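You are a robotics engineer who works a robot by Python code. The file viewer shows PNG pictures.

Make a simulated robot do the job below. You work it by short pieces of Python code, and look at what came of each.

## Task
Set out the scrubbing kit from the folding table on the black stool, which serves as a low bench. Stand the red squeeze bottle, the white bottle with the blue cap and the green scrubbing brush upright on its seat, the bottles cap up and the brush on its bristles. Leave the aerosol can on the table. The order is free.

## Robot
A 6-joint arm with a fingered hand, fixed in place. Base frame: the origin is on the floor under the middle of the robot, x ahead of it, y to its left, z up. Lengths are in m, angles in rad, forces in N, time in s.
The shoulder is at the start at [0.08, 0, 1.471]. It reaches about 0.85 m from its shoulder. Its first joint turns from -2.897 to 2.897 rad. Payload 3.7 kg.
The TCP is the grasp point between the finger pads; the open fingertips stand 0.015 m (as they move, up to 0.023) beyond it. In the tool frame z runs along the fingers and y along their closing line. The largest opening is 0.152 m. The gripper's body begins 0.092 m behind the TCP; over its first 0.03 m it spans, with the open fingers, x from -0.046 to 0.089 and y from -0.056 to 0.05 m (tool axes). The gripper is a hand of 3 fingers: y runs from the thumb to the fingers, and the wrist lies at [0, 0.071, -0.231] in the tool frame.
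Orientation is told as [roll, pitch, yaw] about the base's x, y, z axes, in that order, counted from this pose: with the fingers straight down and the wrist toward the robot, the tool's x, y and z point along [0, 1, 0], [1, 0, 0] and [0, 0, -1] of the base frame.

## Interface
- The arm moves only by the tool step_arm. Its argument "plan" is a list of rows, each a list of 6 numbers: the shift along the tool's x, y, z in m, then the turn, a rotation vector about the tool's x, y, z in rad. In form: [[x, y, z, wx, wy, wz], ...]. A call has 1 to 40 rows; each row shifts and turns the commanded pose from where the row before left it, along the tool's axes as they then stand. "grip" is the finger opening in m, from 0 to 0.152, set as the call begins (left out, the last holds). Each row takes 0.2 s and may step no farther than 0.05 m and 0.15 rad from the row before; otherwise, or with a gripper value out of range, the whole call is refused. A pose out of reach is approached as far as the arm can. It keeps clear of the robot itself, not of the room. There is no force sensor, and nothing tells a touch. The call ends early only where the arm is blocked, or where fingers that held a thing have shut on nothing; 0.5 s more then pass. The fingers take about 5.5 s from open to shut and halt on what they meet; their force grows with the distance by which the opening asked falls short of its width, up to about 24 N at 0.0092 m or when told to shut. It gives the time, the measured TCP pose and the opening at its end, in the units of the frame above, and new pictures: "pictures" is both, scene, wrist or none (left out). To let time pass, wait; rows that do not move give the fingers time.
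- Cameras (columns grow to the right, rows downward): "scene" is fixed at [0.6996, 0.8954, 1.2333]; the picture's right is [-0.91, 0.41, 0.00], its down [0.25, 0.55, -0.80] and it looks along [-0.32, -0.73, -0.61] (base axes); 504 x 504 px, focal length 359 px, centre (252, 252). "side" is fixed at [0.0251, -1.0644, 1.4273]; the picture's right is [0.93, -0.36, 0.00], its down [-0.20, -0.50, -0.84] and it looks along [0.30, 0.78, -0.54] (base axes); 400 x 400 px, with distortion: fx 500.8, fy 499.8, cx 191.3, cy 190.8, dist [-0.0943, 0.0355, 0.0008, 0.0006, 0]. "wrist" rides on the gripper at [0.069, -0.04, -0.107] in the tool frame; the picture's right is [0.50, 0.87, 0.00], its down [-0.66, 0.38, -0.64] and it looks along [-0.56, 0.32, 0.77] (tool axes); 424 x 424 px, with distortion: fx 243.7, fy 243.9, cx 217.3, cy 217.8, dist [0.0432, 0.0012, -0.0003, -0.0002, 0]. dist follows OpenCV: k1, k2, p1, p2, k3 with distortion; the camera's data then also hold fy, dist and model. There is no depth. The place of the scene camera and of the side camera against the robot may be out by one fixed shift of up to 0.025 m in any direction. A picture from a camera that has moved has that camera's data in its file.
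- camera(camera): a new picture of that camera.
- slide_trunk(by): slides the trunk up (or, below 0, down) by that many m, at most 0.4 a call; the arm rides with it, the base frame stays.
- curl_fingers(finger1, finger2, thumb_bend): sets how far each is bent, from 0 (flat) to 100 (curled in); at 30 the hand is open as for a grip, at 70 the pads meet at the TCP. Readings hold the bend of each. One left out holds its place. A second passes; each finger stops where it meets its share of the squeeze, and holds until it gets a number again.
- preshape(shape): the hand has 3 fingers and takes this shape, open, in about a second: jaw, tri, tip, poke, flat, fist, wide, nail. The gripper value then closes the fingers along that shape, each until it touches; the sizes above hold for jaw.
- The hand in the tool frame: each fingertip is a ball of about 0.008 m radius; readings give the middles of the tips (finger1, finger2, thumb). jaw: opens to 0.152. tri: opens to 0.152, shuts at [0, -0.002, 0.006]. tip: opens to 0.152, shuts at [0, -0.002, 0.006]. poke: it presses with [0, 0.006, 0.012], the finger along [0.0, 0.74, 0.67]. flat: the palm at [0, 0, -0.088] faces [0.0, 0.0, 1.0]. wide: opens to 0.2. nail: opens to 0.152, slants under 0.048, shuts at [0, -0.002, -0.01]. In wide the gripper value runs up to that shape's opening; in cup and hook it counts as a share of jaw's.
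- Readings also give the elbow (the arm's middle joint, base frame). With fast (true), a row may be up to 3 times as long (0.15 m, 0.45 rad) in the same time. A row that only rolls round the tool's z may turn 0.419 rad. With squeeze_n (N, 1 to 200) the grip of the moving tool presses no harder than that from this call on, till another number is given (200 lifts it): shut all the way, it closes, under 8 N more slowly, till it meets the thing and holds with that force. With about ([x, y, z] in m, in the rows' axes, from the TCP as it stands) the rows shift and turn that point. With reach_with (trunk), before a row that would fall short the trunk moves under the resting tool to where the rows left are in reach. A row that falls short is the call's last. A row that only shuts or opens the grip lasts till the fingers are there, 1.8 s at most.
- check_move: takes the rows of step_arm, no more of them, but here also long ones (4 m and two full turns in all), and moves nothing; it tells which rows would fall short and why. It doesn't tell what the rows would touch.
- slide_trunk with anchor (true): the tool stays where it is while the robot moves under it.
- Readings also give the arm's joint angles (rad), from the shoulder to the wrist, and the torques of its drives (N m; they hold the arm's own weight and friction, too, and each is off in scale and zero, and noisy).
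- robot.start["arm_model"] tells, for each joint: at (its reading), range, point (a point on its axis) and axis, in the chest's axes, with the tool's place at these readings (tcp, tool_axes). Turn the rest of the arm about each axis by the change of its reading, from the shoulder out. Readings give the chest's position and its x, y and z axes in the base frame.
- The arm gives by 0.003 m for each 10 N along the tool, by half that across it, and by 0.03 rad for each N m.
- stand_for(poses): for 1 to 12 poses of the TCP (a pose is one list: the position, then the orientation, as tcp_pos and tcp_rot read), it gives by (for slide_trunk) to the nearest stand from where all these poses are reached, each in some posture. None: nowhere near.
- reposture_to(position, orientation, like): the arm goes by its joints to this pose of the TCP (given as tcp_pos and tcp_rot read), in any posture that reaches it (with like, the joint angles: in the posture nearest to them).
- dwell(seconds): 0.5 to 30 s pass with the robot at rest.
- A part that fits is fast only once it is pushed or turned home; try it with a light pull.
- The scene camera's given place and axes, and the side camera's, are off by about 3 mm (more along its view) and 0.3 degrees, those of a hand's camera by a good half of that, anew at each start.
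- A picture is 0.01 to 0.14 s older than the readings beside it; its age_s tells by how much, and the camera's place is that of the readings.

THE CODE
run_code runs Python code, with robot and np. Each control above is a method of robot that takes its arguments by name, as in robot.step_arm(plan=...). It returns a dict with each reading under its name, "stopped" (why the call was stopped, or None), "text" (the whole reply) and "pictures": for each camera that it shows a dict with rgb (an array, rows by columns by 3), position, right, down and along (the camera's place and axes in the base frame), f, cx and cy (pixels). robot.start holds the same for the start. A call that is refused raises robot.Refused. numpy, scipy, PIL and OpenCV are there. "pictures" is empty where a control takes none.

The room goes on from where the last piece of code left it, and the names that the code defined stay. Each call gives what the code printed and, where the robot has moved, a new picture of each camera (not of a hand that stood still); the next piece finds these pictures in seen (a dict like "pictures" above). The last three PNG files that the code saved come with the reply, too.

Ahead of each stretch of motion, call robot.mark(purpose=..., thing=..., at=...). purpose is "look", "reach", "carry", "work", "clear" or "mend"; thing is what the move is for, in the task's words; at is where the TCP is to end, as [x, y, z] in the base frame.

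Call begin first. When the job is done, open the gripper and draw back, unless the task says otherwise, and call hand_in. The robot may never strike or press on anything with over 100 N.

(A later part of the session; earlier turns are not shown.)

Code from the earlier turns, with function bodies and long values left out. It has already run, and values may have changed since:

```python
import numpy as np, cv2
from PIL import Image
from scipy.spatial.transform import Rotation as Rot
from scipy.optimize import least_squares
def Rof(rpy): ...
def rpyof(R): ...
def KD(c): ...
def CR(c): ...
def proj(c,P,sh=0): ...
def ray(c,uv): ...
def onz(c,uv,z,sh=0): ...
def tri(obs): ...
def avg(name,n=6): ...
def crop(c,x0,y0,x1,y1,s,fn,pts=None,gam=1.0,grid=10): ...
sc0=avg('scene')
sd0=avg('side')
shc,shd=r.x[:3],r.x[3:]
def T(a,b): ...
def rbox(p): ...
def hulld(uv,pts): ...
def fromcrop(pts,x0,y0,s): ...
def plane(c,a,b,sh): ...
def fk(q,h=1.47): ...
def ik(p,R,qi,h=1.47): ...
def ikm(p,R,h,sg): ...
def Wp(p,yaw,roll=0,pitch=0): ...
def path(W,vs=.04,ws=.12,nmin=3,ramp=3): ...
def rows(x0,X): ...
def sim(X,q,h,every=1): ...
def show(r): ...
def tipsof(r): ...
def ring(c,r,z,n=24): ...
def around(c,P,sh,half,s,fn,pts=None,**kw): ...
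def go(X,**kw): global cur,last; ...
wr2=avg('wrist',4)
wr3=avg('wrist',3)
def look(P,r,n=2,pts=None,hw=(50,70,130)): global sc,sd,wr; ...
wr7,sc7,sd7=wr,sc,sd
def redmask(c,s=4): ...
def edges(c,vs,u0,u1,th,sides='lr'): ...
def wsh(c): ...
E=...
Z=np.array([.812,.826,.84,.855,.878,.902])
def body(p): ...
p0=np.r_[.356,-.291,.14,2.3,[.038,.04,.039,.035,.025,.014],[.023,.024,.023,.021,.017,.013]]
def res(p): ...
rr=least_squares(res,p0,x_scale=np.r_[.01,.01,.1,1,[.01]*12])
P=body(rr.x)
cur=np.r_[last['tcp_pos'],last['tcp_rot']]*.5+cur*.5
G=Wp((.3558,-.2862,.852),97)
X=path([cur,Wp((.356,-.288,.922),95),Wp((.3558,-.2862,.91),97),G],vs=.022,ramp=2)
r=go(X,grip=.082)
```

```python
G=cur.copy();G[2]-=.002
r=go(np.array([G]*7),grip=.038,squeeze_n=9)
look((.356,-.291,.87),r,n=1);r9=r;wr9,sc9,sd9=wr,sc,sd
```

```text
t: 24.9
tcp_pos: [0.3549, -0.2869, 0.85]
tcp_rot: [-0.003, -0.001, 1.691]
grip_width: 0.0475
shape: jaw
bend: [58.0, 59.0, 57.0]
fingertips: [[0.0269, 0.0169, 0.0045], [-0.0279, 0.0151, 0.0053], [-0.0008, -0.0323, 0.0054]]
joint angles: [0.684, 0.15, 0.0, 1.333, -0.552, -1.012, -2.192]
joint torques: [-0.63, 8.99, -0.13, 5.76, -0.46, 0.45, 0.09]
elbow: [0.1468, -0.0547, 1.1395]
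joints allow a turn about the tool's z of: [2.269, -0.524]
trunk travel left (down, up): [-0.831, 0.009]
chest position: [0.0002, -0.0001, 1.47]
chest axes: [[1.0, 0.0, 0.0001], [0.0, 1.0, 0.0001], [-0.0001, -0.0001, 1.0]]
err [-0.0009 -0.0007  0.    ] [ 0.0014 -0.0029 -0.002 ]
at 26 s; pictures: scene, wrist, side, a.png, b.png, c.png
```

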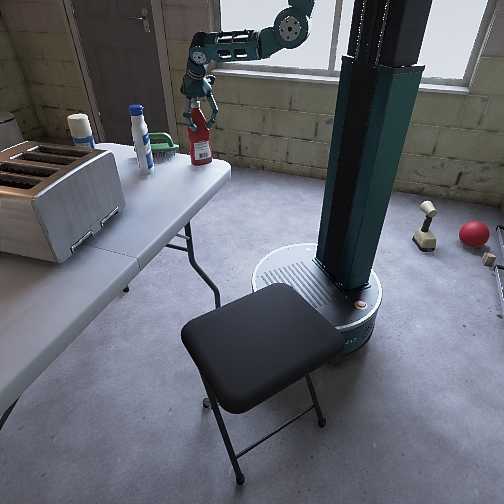

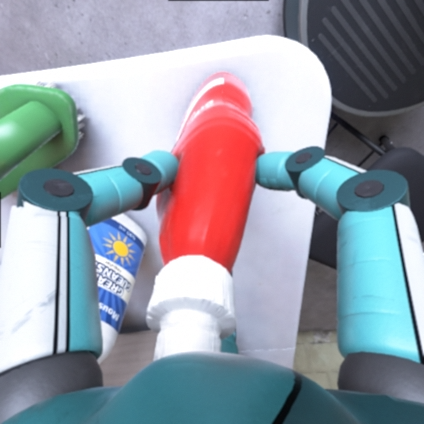

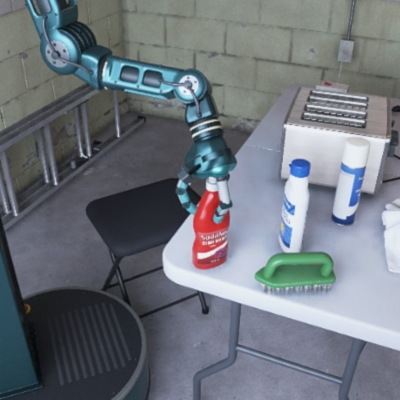

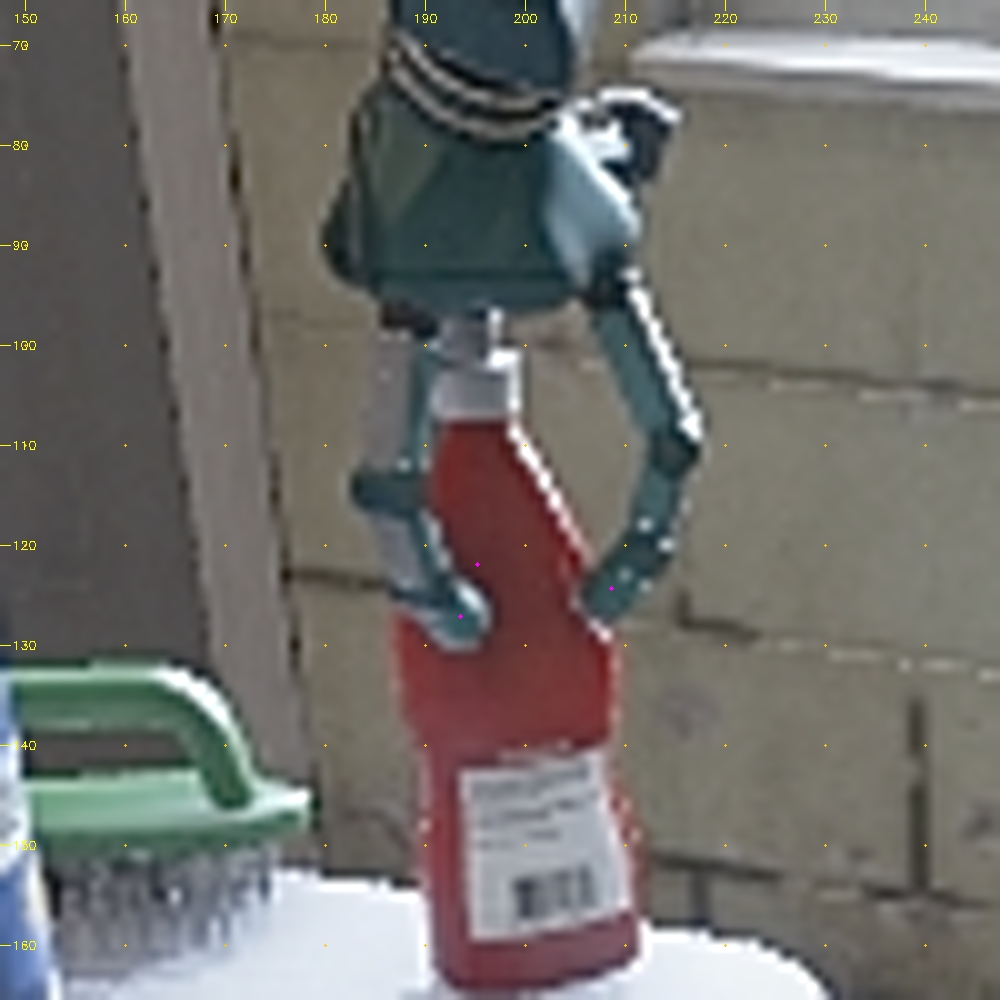

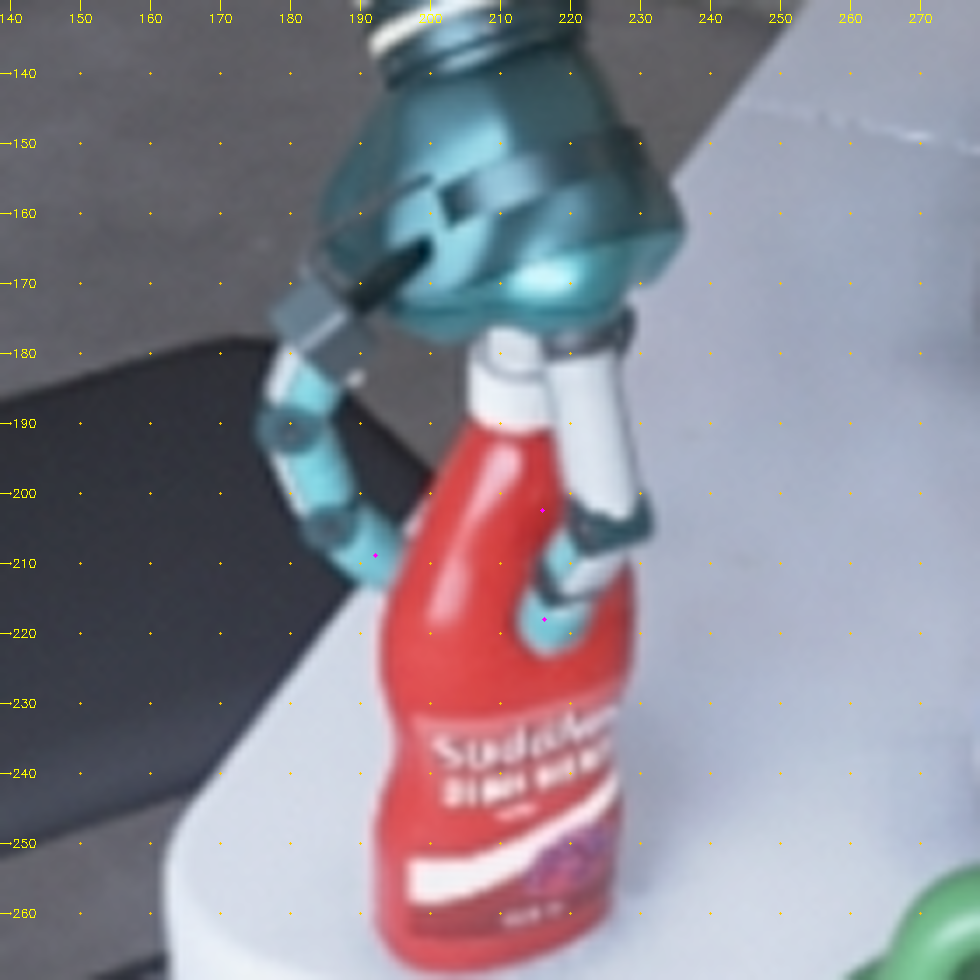

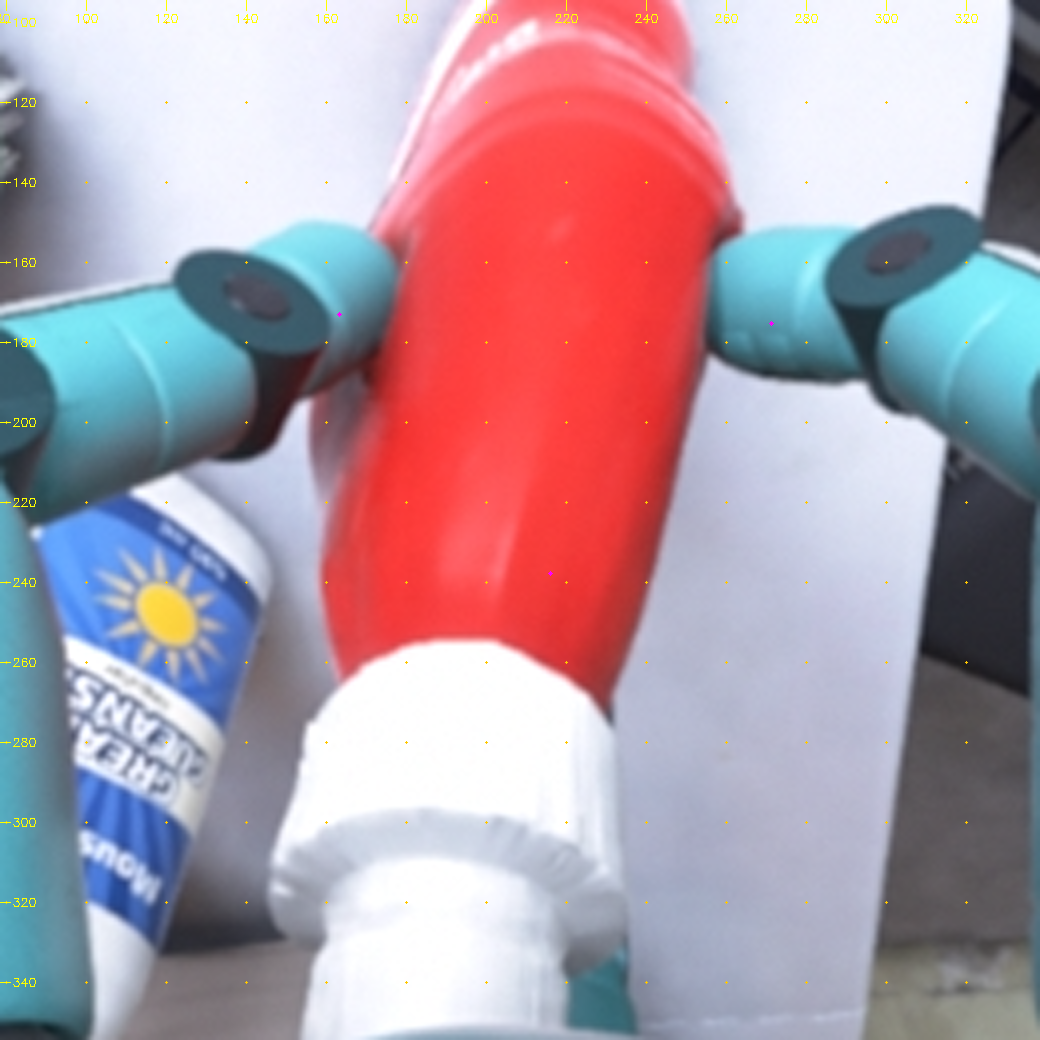

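```python
robot.mark(purpose='carry',thing='red squeeze bottle',at=[.33,.365,.59])
G=cur.copy();G[2]+=.022
r=go(path([cur,G],vs=.01,ramp=1))
wa=avg('wrist',1)
look((.356,-.291,.87),r,n=1);r10=r;wr10,sc10,sd10=wr,sc,sd
def cmpw(ws,box=(130,50,290,360),s=3,fn='c.png'):
    Image.fromarray(np.hstack([crop(w,*box,s,None,grid=20) for w in ws])).save(fn)
cmpw([wr9,wa,wr10])
```

```text
t: 27.0
tcp_pos: [0.3554, -0.2874, 0.8711]
tcp_rot: [-0.005, -0.001, 1.691]
grip_width: 0.0462
shape: jaw
bend: [60.0, 60.0, 57.0]
fingertips: [[0.0247, 0.0132, 0.0045], [-0.024, 0.0139, 0.0047], [0.0001, -0.0336, 0.0072]]
joint angles: [0.682, 0.138, 0.0, 1.435, -0.525, -1.089, -2.243]
joint torques: [-0.73, 10.11, -0.15, 6.88, -0.75, 0.5, -0.03]
elbow: [0.1446, -0.0531, 1.1372]
joints allow a turn about the tool's z of: [5.411, -0.524]
trunk travel left (down, up): [-0.831, 0.009]
chest position: [0.0011, -0.0001, 1.4705]
chest axes: [[1.0, 0.0, -0.0003], [0.0, 1.0, 0.0004], [0.0003, -0.0004, 1.0]]
err [-0.0004 -0.0012 -0.0009] [ 0.0016 -0.0048 -0.002 ]
at 28 s; pictures: scene, wrist, side, a.png, b.png, c.png
```

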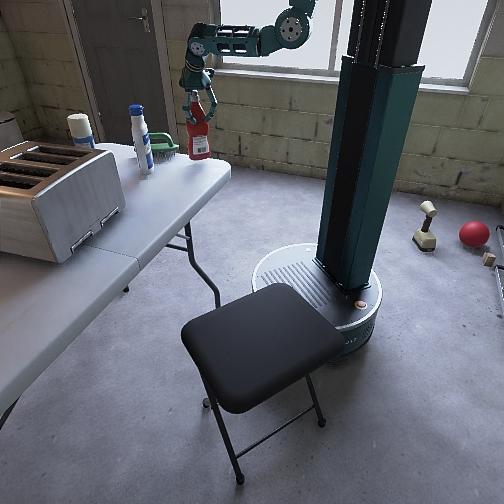

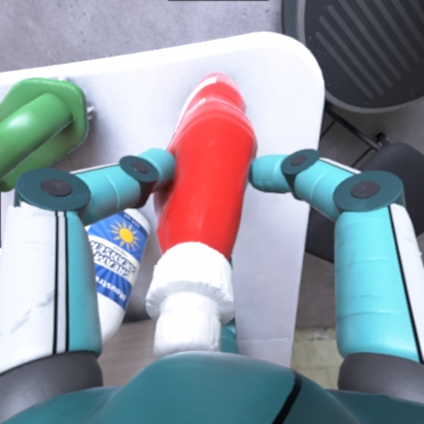

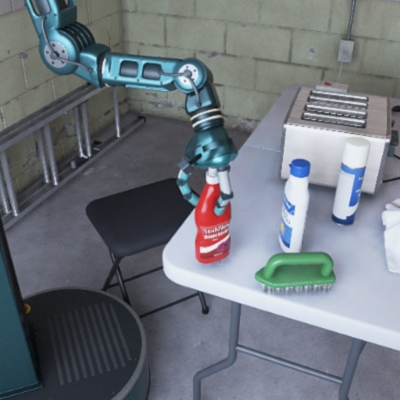

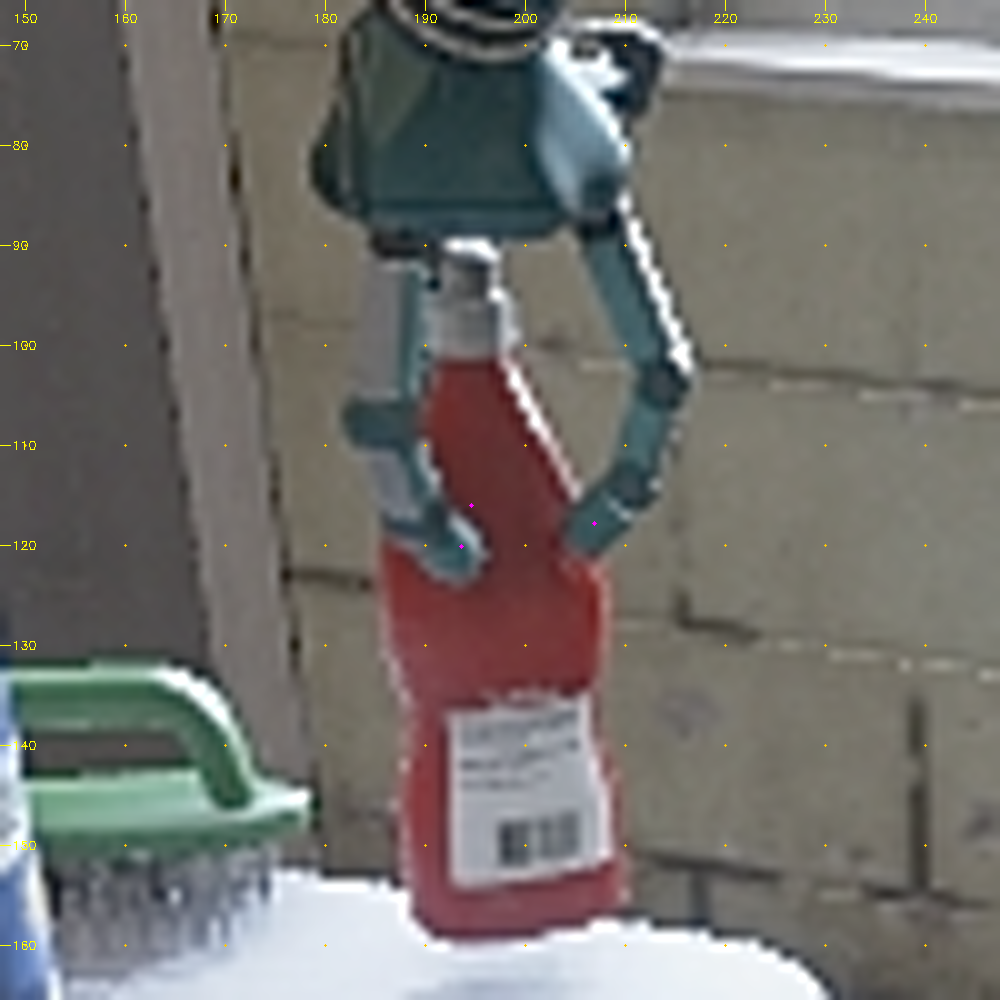

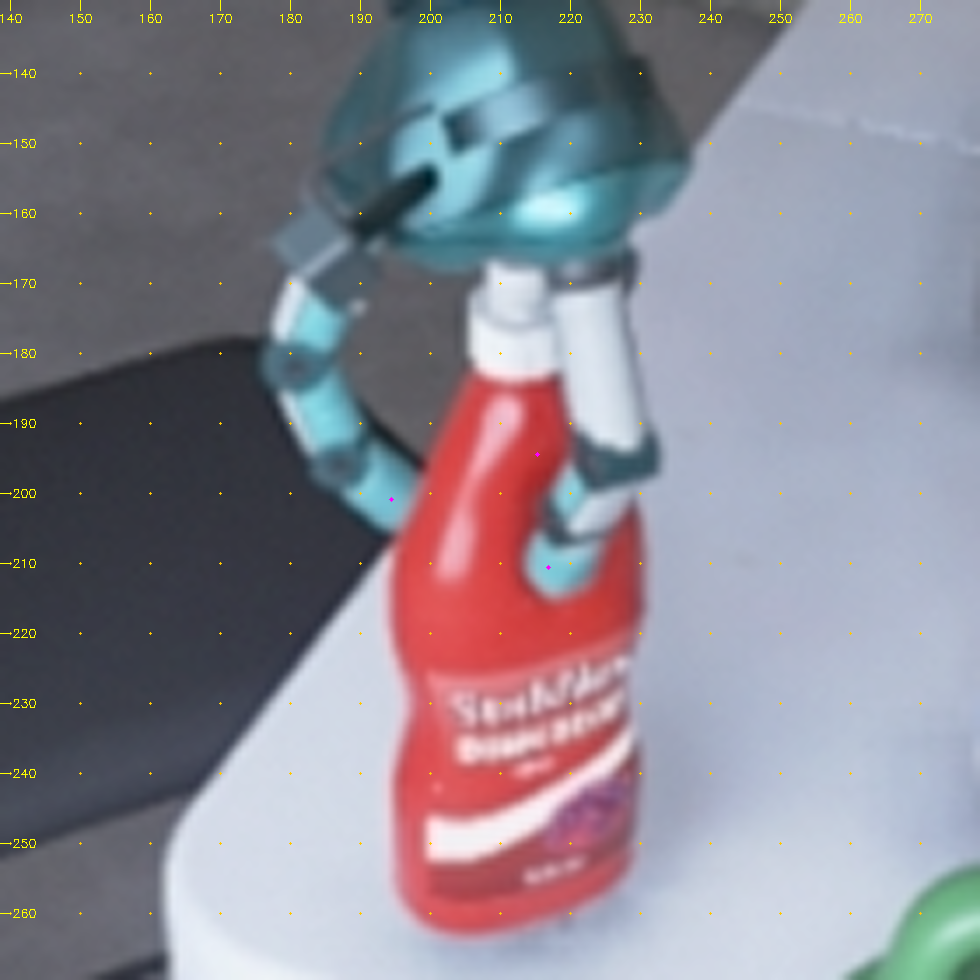

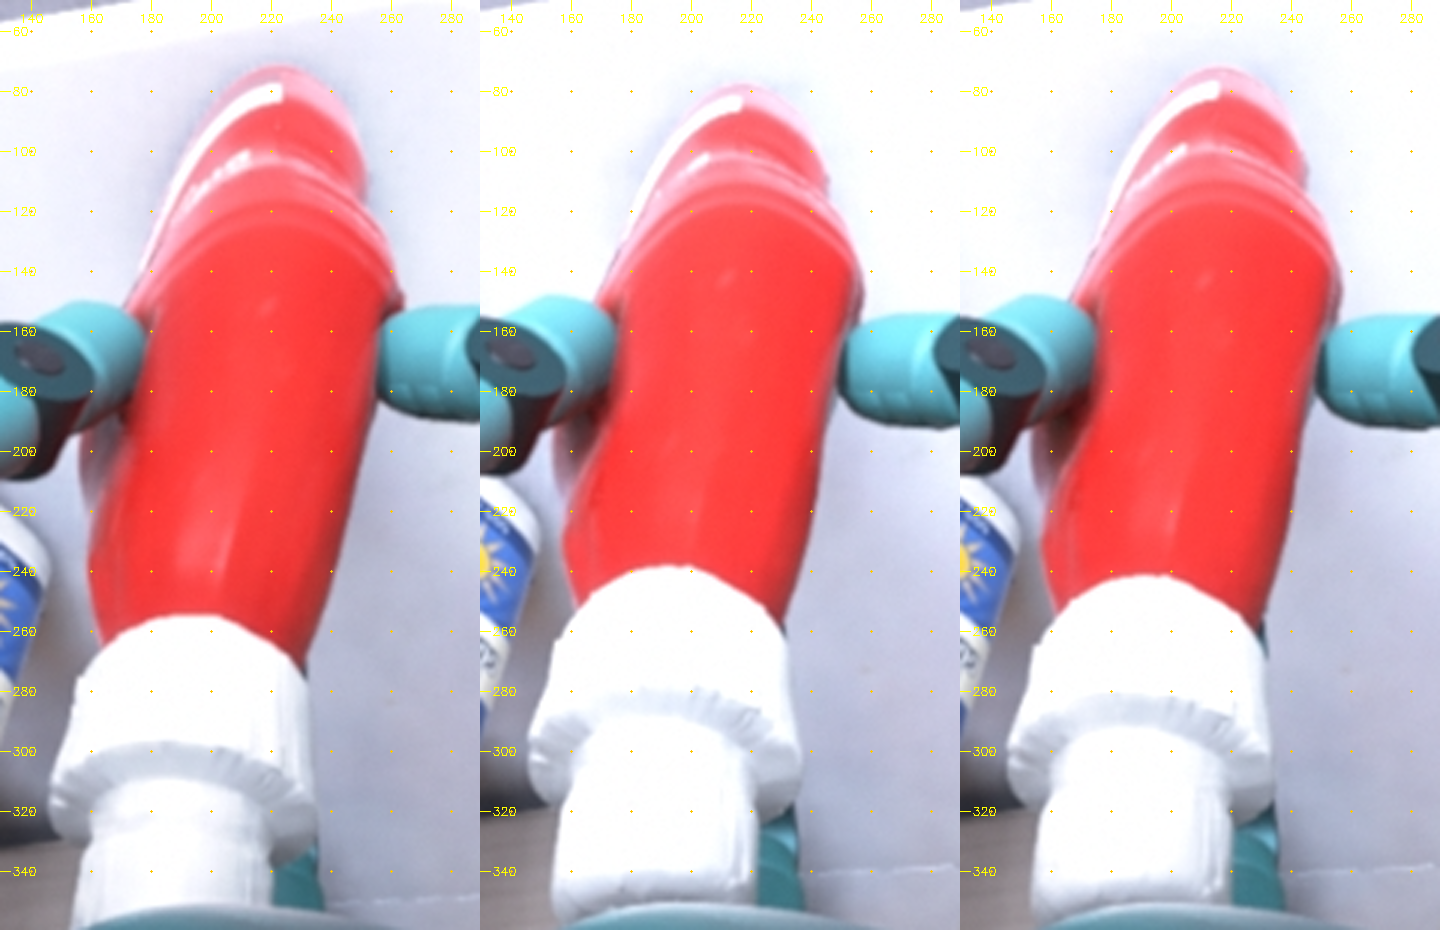

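```python
ra=robot.dwell(seconds=1.5);wa=avg('wrist',1);rb=robot.dwell(seconds=2);wb=avg('wrist',1)
for x in (ra,rb): print(x['t'],x['grip_width'],x['fingertips'],x['tcp_pos'],x['joint torques'])
cmpw([wr10,wa,wb])
```

```text
29.1 0.046 [[0.0242, 0.0131, 0.0049], [-0.0231, 0.0129, 0.005], [0.0008, -0.0342, 0.0068]] [0.3555, -0.2874, 0.8707] [-0.38, 10.14, -0.15, 7.05, -0.81, 0.6, 0.0]
31.1 0.0458 [[0.022, 0.0129, 0.0047], [-0.0222, 0.0128, 0.0047], [0.0008, -0.0342, 0.0068]] [0.3555, -0.2874, 0.8707] [-0.4, 10.17, -0.16, 7.06, -0.79, 0.59, 0.0]
at 31 s; pictures: scene, wrist, side, c.png
```

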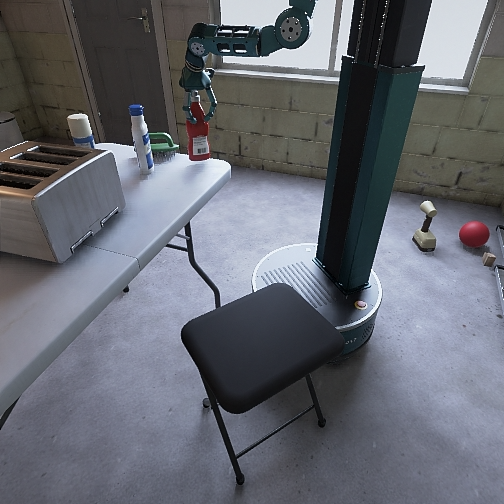

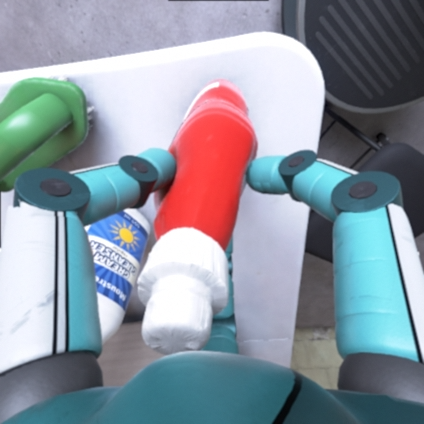

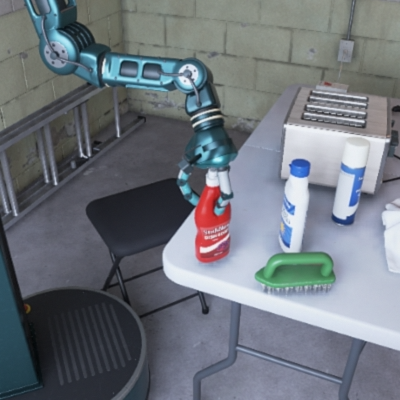

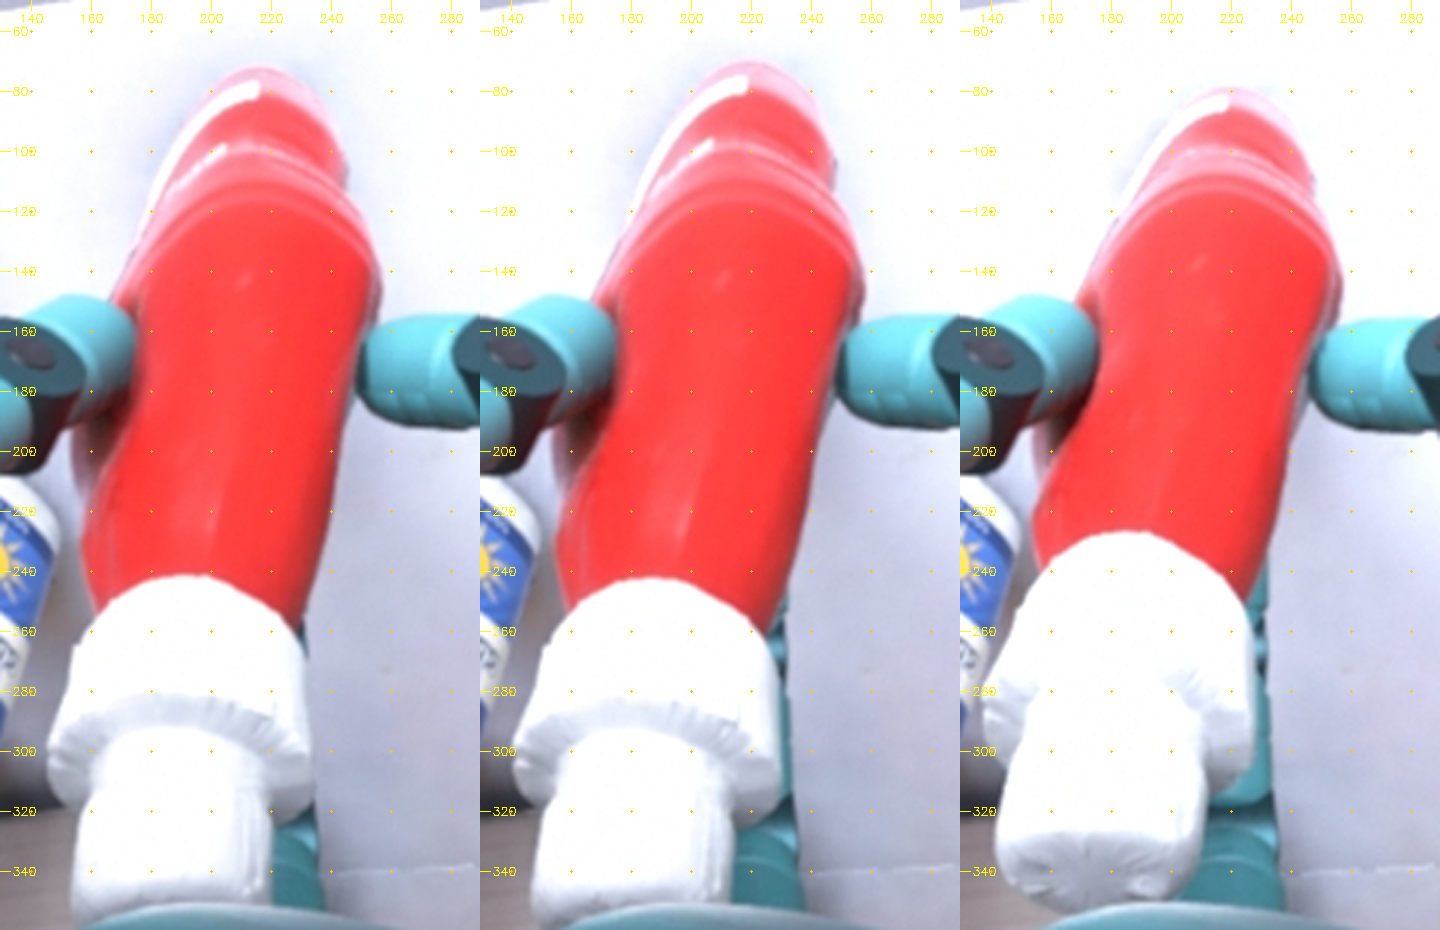

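```python
sc11=seen['scene'];sd11=seen['side'];wr11=seen['wrist']
Image.fromarray(np.hstack([crop(w,178,85,220,170,11,None,gam=.7) for w in (sc7,sc10,sc11)])).save('a.png')
Image.fromarray(np.hstack([crop(w,183,160,240,275,8,None) for w in (sd7,sd10,sd11)])).save('b.png')
def track(a,b,uv,h=6,sr=14,s=6):
    u,v=int(round(uv[0])),int(round(uv[1]))
    A=cv2.resize(a['rgb'][v-h:v+h+1,u-h:u+h+1],None,fx=s,fy=s,interpolation=cv2.INTER_CUBIC)
    B=cv2.resize(b['rgb'][v-h-sr:v+h+sr+1,u-h-sr:u+h+sr+1],None,fx=s,fy=s,interpolation=cv2.INTER_CUBIC)
    m=cv2.matchTemplate(B,A,cv2.TM_CCOEFF_NORMED);_,mx,_,l=cv2.minMaxLoc(m);return np.array(l)/s-sr,round(mx,2)
for nm,(c,d) in dict(t28=(sc10,sd10),t31=(sc11,sd11)).items():
    print(nm,'scene barcode',track(sc7,c,(203,155)),'labeltop',track(sc7,c,(201,141),8),'cap',track(sc7,c,(197,108),4),'side low',track(sd7,d,(205,257),8),'text',track(sd7,d,(208,240),7),'cap',track(sd7,d,(208,190),5))
```

```text
t28 scene barcode (array([-2.1667, -5.1667]), 0.95) labeltop (array([-2.1667, -5.6667]), 0.96) cap (array([-1.8333, -6.3333]), 0.84) side low (array([ 2.6667, -6.1667]), 1.0) text (array([ 2.6667, -6.1667]), 0.97) cap (array([ 2.    , -6.1667]), 0.99)
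t31 scene barcode (array([-2.3333, -4.5   ]), 0.94) labeltop (array([-2.1667, -5.    ]), 0.97) cap (array([-1.1667, -5.3333]), 0.85) side low (array([ 2.6667, -6.1667]), 0.99) text (array([ 2.6667, -5.6667]), 0.94) cap (array([ 1.8333, -3.5   ]), 0.96)
at 31 s; pictures: a.png, b.png
```

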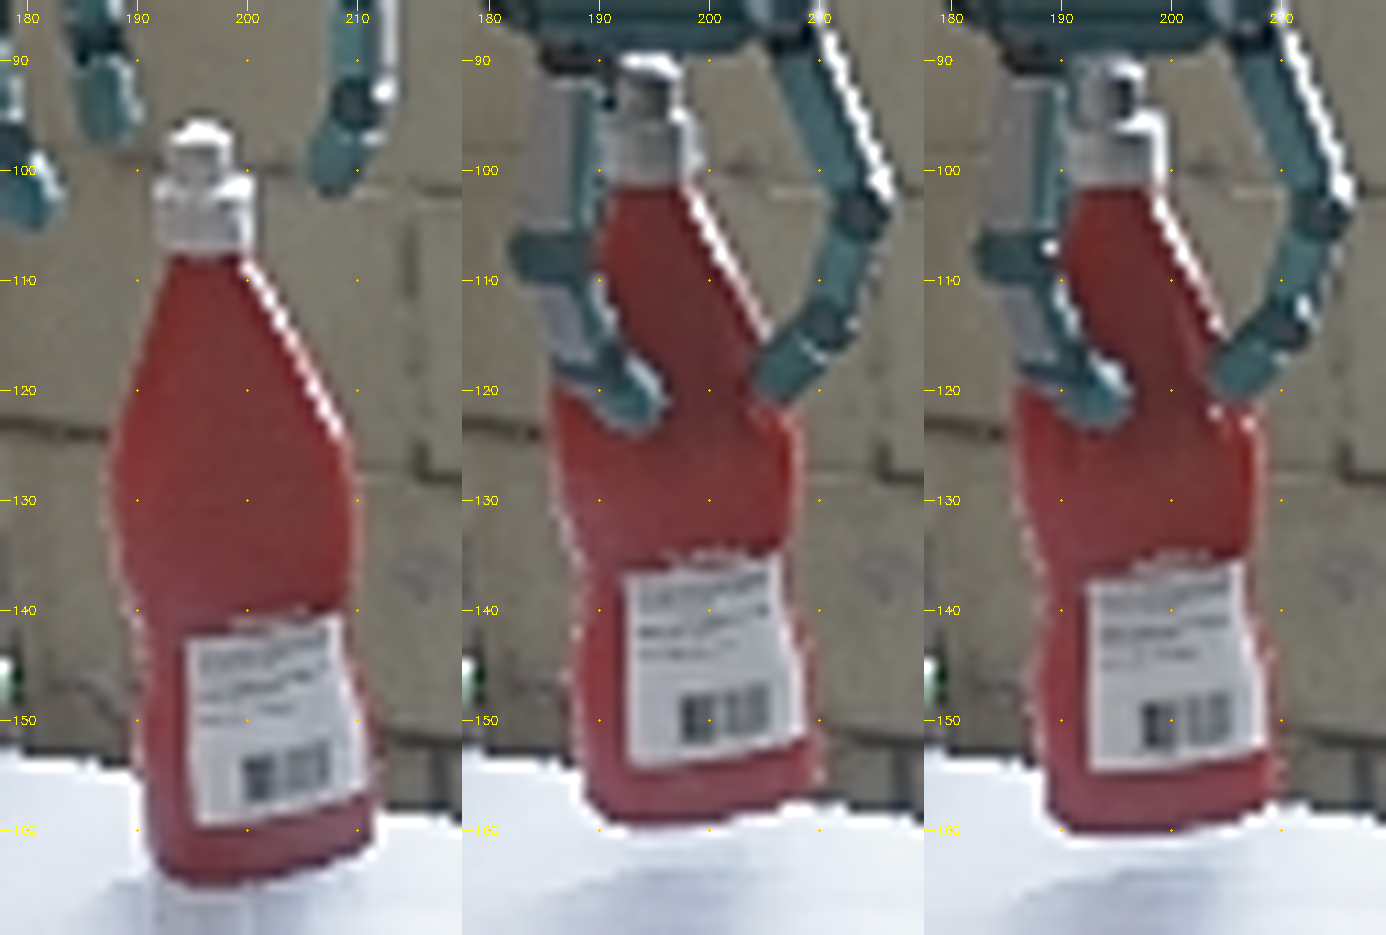

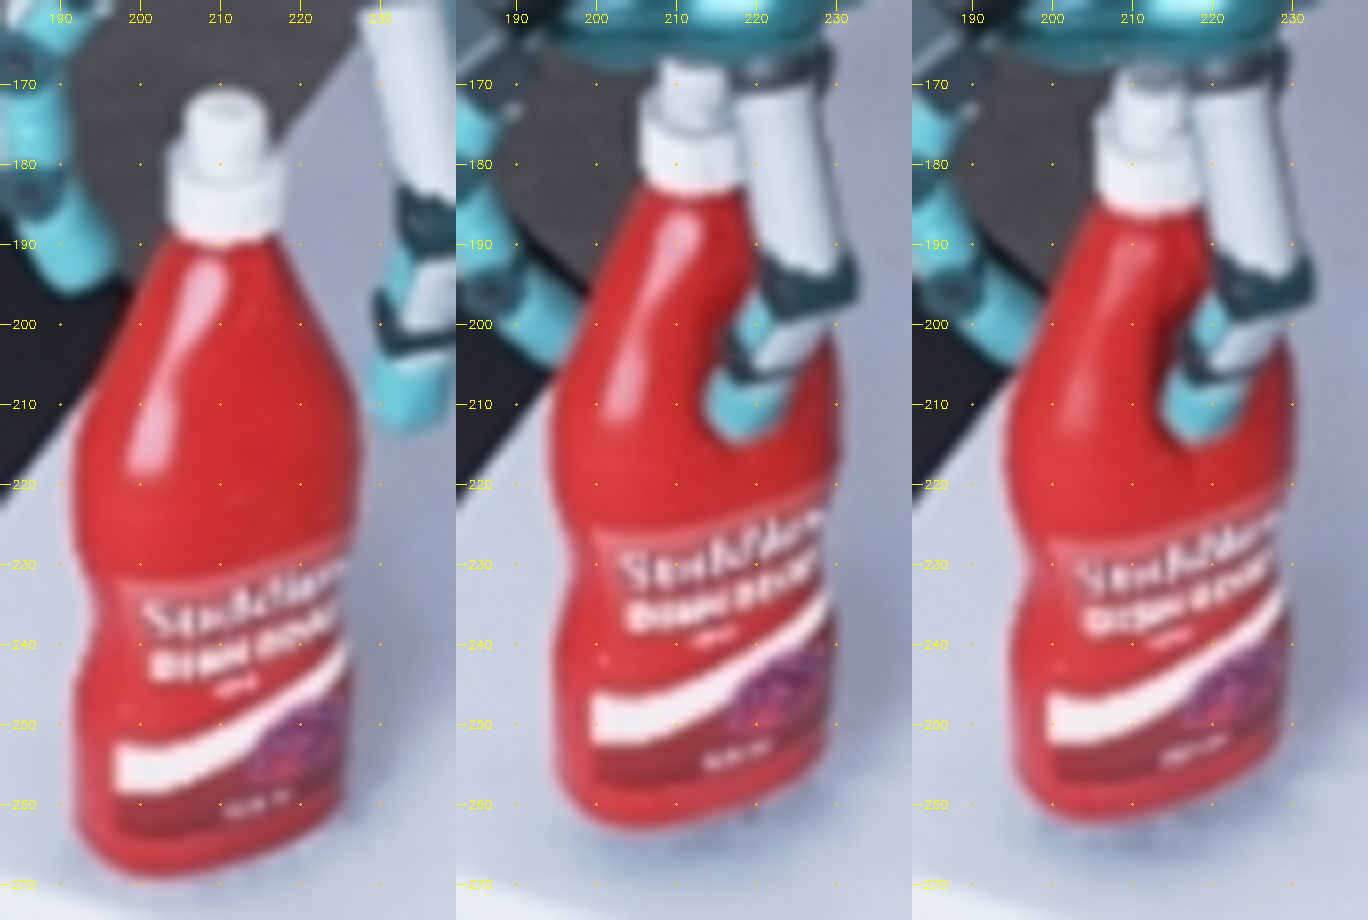

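```python
Xc=path([cur,Wp((.365,-.22,.89),102),Wp((.39,.05,.885),132),Wp((.318,.354,.875),165)],vs=.048,ramp=4)
sim(Xc,np.array(last['joint angles']),1.47,3);print(robot.check_move(plan=rows(cur,Xc))['text'])
rc=robot.dwell(seconds=2);wc=avg('wrist',1);sc12=avg('scene',1);sd12=avg('side',1)
print(rc['t'],rc['grip_width'],rc['fingertips'])
c,d=sc12,sd12
print('scene barcode',track(sc7,c,(203,155)),'labeltop',track(sc7,c,(201,141),8),'cap',track(sc7,c,(197,108),4),'side low',track(sd7,d,(205,257),8),'text',track(sd7,d,(208,240),7),'cap',track(sd7,d,(208,190),5))
cmpw([wa,wb,wc])
```

```text
0 [ 0.357 -0.278  0.874] [ 0.  0. 98.] [ 0.66  0.12  0.    1.46 -0.53 -1.11 -2.24] 0.0 elbow [ 0.14 -0.05  1.14]
3 [ 0.366 -0.17   0.883] [  0.   0. 108.] [ 0.37 -0.05  0.    1.7  -0.56 -1.22 -2.18] 0.0 elbow [ 0.1  -0.01  1.13]
6 [ 0.367 -0.033  0.884] [  0.   0. 123.] [-0.1  -0.14  0.    1.8  -0.63 -1.34 -1.99] 0.0 elbow [ 0.07 -0.    1.13]
9 [0.359 0.103 0.882] [  0.   0. 138.] [-0.59 -0.08  0.    1.73 -0.68 -1.48 -1.81] 0.0 elbow [0.09 0.   1.13]
12 [0.341 0.239 0.879] [  0.   0. 153.] [-0.94  0.11  0.    1.49 -0.69 -1.5  -1.71] 0.0 elbow [0.12 0.06 1.14]
15 [0.32  0.345 0.875] [  0.   0. 164.] [-1.13  0.33  0.    1.17 -0.7  -1.41 -1.65] 0.0 elbow [0.14 0.13 1.16]
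16 [0.318 0.354 0.875] [  0.   0. 165.] [-1.14  0.35  0.    1.13 -0.7  -1.4  -1.65] 0.0 elbow [0.14 0.14 1.16]
every row is in reach
fingertips at the last pose, as now bent (base frame): [[0.299, 0.335, 0.87], [0.311, 0.378, 0.87], [0.351, 0.345, 0.869]]
33.5 0.0455 [[0.022, 0.0129, 0.0047], [-0.0224, 0.0117, 0.005], [0.0008, -0.0342, 0.0068]]
scene barcode (array([-2.5   , -4.6667]), 0.94) labeltop (array([-2.1667, -5.    ]), 0.97) cap (array([-1.1667, -5.8333]), 0.93) side low (array([ 3.3333, -5.8333]), 0.99) text (array([ 2.8333, -5.1667]), 0.9) cap (array([ 1.1667, -3.8333]), 0.96)
at 33 s; pictures: scene, wrist, side, c.png
```

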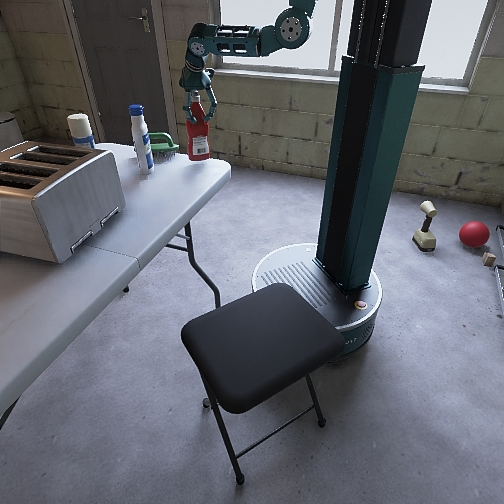

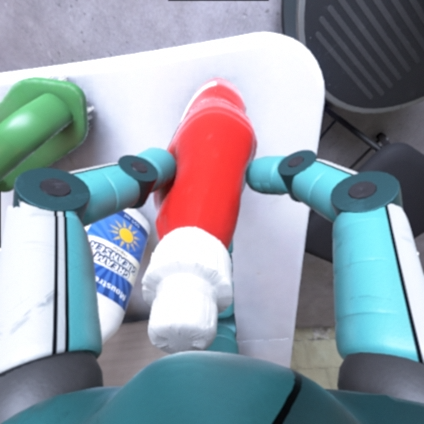

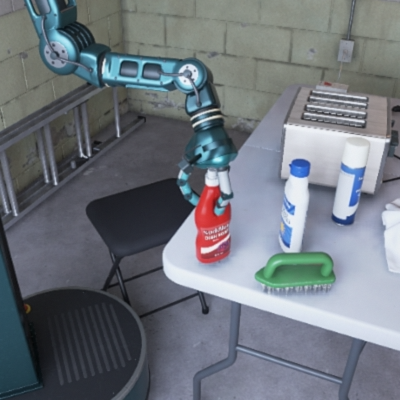

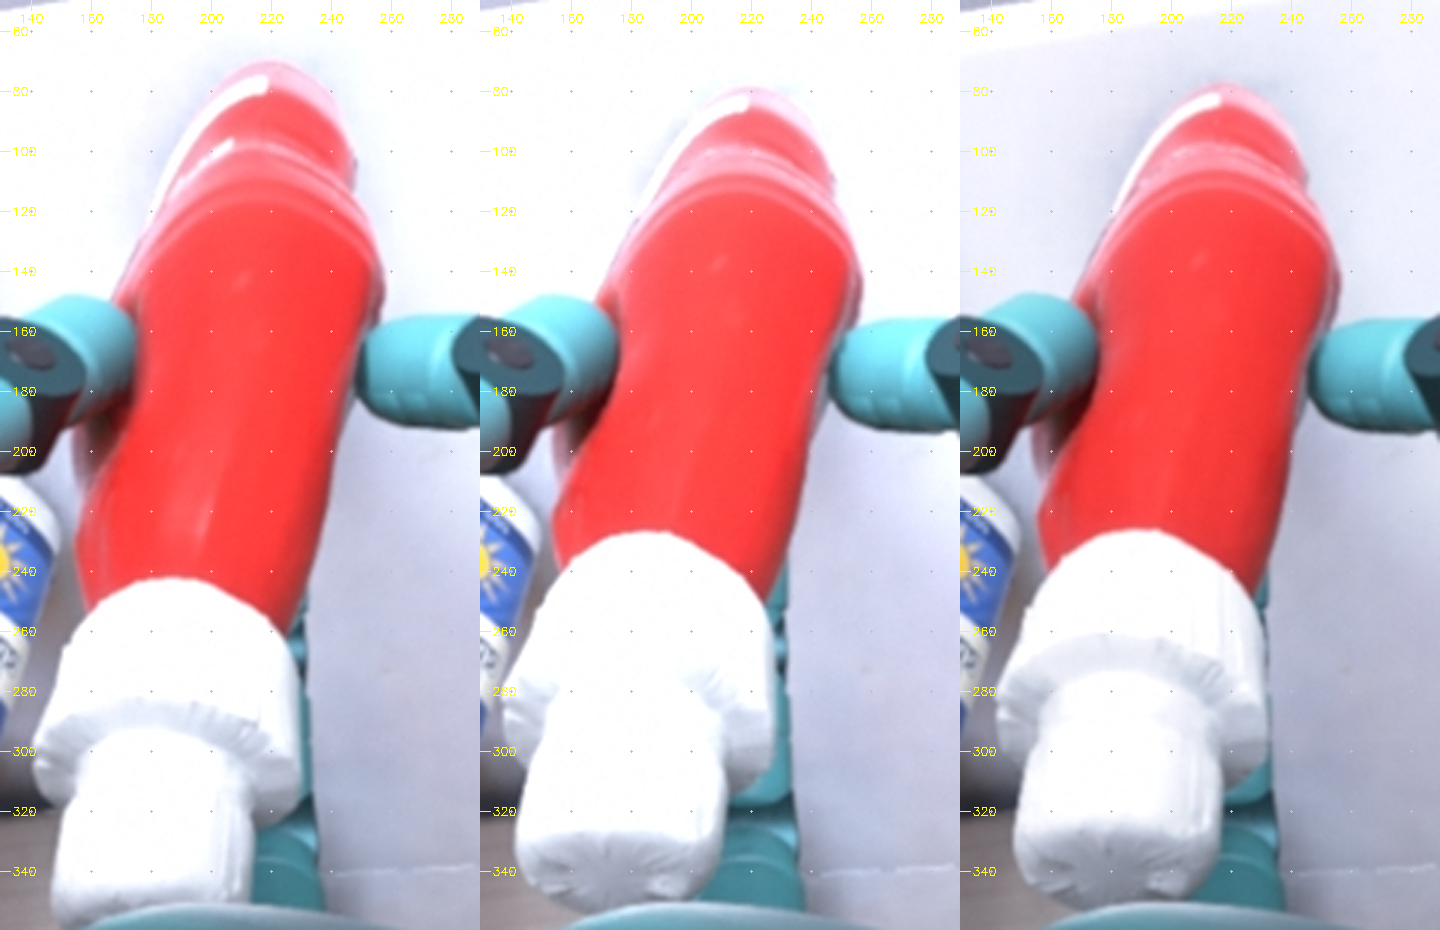

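```python
robot.mark(purpose='carry',thing='red squeeze bottle',at=[.318,.354,.595])
Xc=path([cur,Wp((.365,-.22,.89),102),Wp((.39,.05,.885),132),Wp((.318,.354,.875),165)],vs=.045,ramp=5)
r=go(Xc)
assert r['grip_width']>.041 and np.linalg.norm(np.array(r['tcp_pos'])-cur[:3])<.01
r=robot.slide_trunk(by=-.245);last=r;print(r['text']);cur[2]-=.245
look((.318,.354,.58),r,n=1,hw=(70,70,150));r13=r;wr13,sc13,sd13=wr,sc,sd
```

```text
t: 37.6
tcp_pos: [0.3191, 0.3553, 0.8748]
tcp_rot: [0.003, 0.005, 2.876]
grip_width: 0.0435
shape: jaw
bend: [62.0, 62.0, 57.0]
fingertips: [[0.0214, 0.0125, 0.0049], [-0.0207, 0.0117, 0.0049], [0.0002, -0.0353, 0.0082]]
joint angles: [-1.145, 0.361, 0.0, 1.117, -0.707, -1.4, -1.632]
joint torques: [-0.32, 12.88, -0.14, 6.61, -1.07, 0.0, -0.03]
elbow: [0.1421, 0.1394, 1.1651]
joints allow a turn about the tool's z of: [1.222, -1.047]
trunk travel left (down, up): [-0.831, 0.009]
chest position: [-0.0005, 0.0004, 1.4709]
chest axes: [[1.0, 0.0, -0.0004], [0.0, 1.0, -0.0004], [0.0004, 0.0004, 1.0]]
err [ 0.0011  0.0013 -0.0002] [-0.0042 -0.004  -0.0038]
t: 41.4
tcp_pos: [0.3199, 0.3531, 0.6311]
tcp_rot: [0.002, 0.003, 2.882]
grip_width: 0.0435
shape: jaw
bend: [62.0, 63.0, 57.0]
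fingertips: [[0.0214, 0.0125, 0.0049], [-0.02, 0.012, 0.0043], [0.0002, -0.0353, 0.0082]]
joint angles: [-1.141, 0.358, 0.0, 1.126, -0.703, -1.396, -1.646]
joint torques: [-0.42, 13.41, -0.13, 6.18, -1.2, 0.12, 0.05]
elbow: [0.1416, 0.1397, 0.921]
trunk travel left (down, up): [-0.586, 0.254]
chest position: [0.0005, 0.0009, 1.2259]
chest axes: [[1.0, 0.0, -0.0003], [0.0, 1.0, -0.0005], [0.0003, 0.0005, 1.0]]
at 42 s; pictures: scene, wrist, side, a.png, b.png, c.png
```

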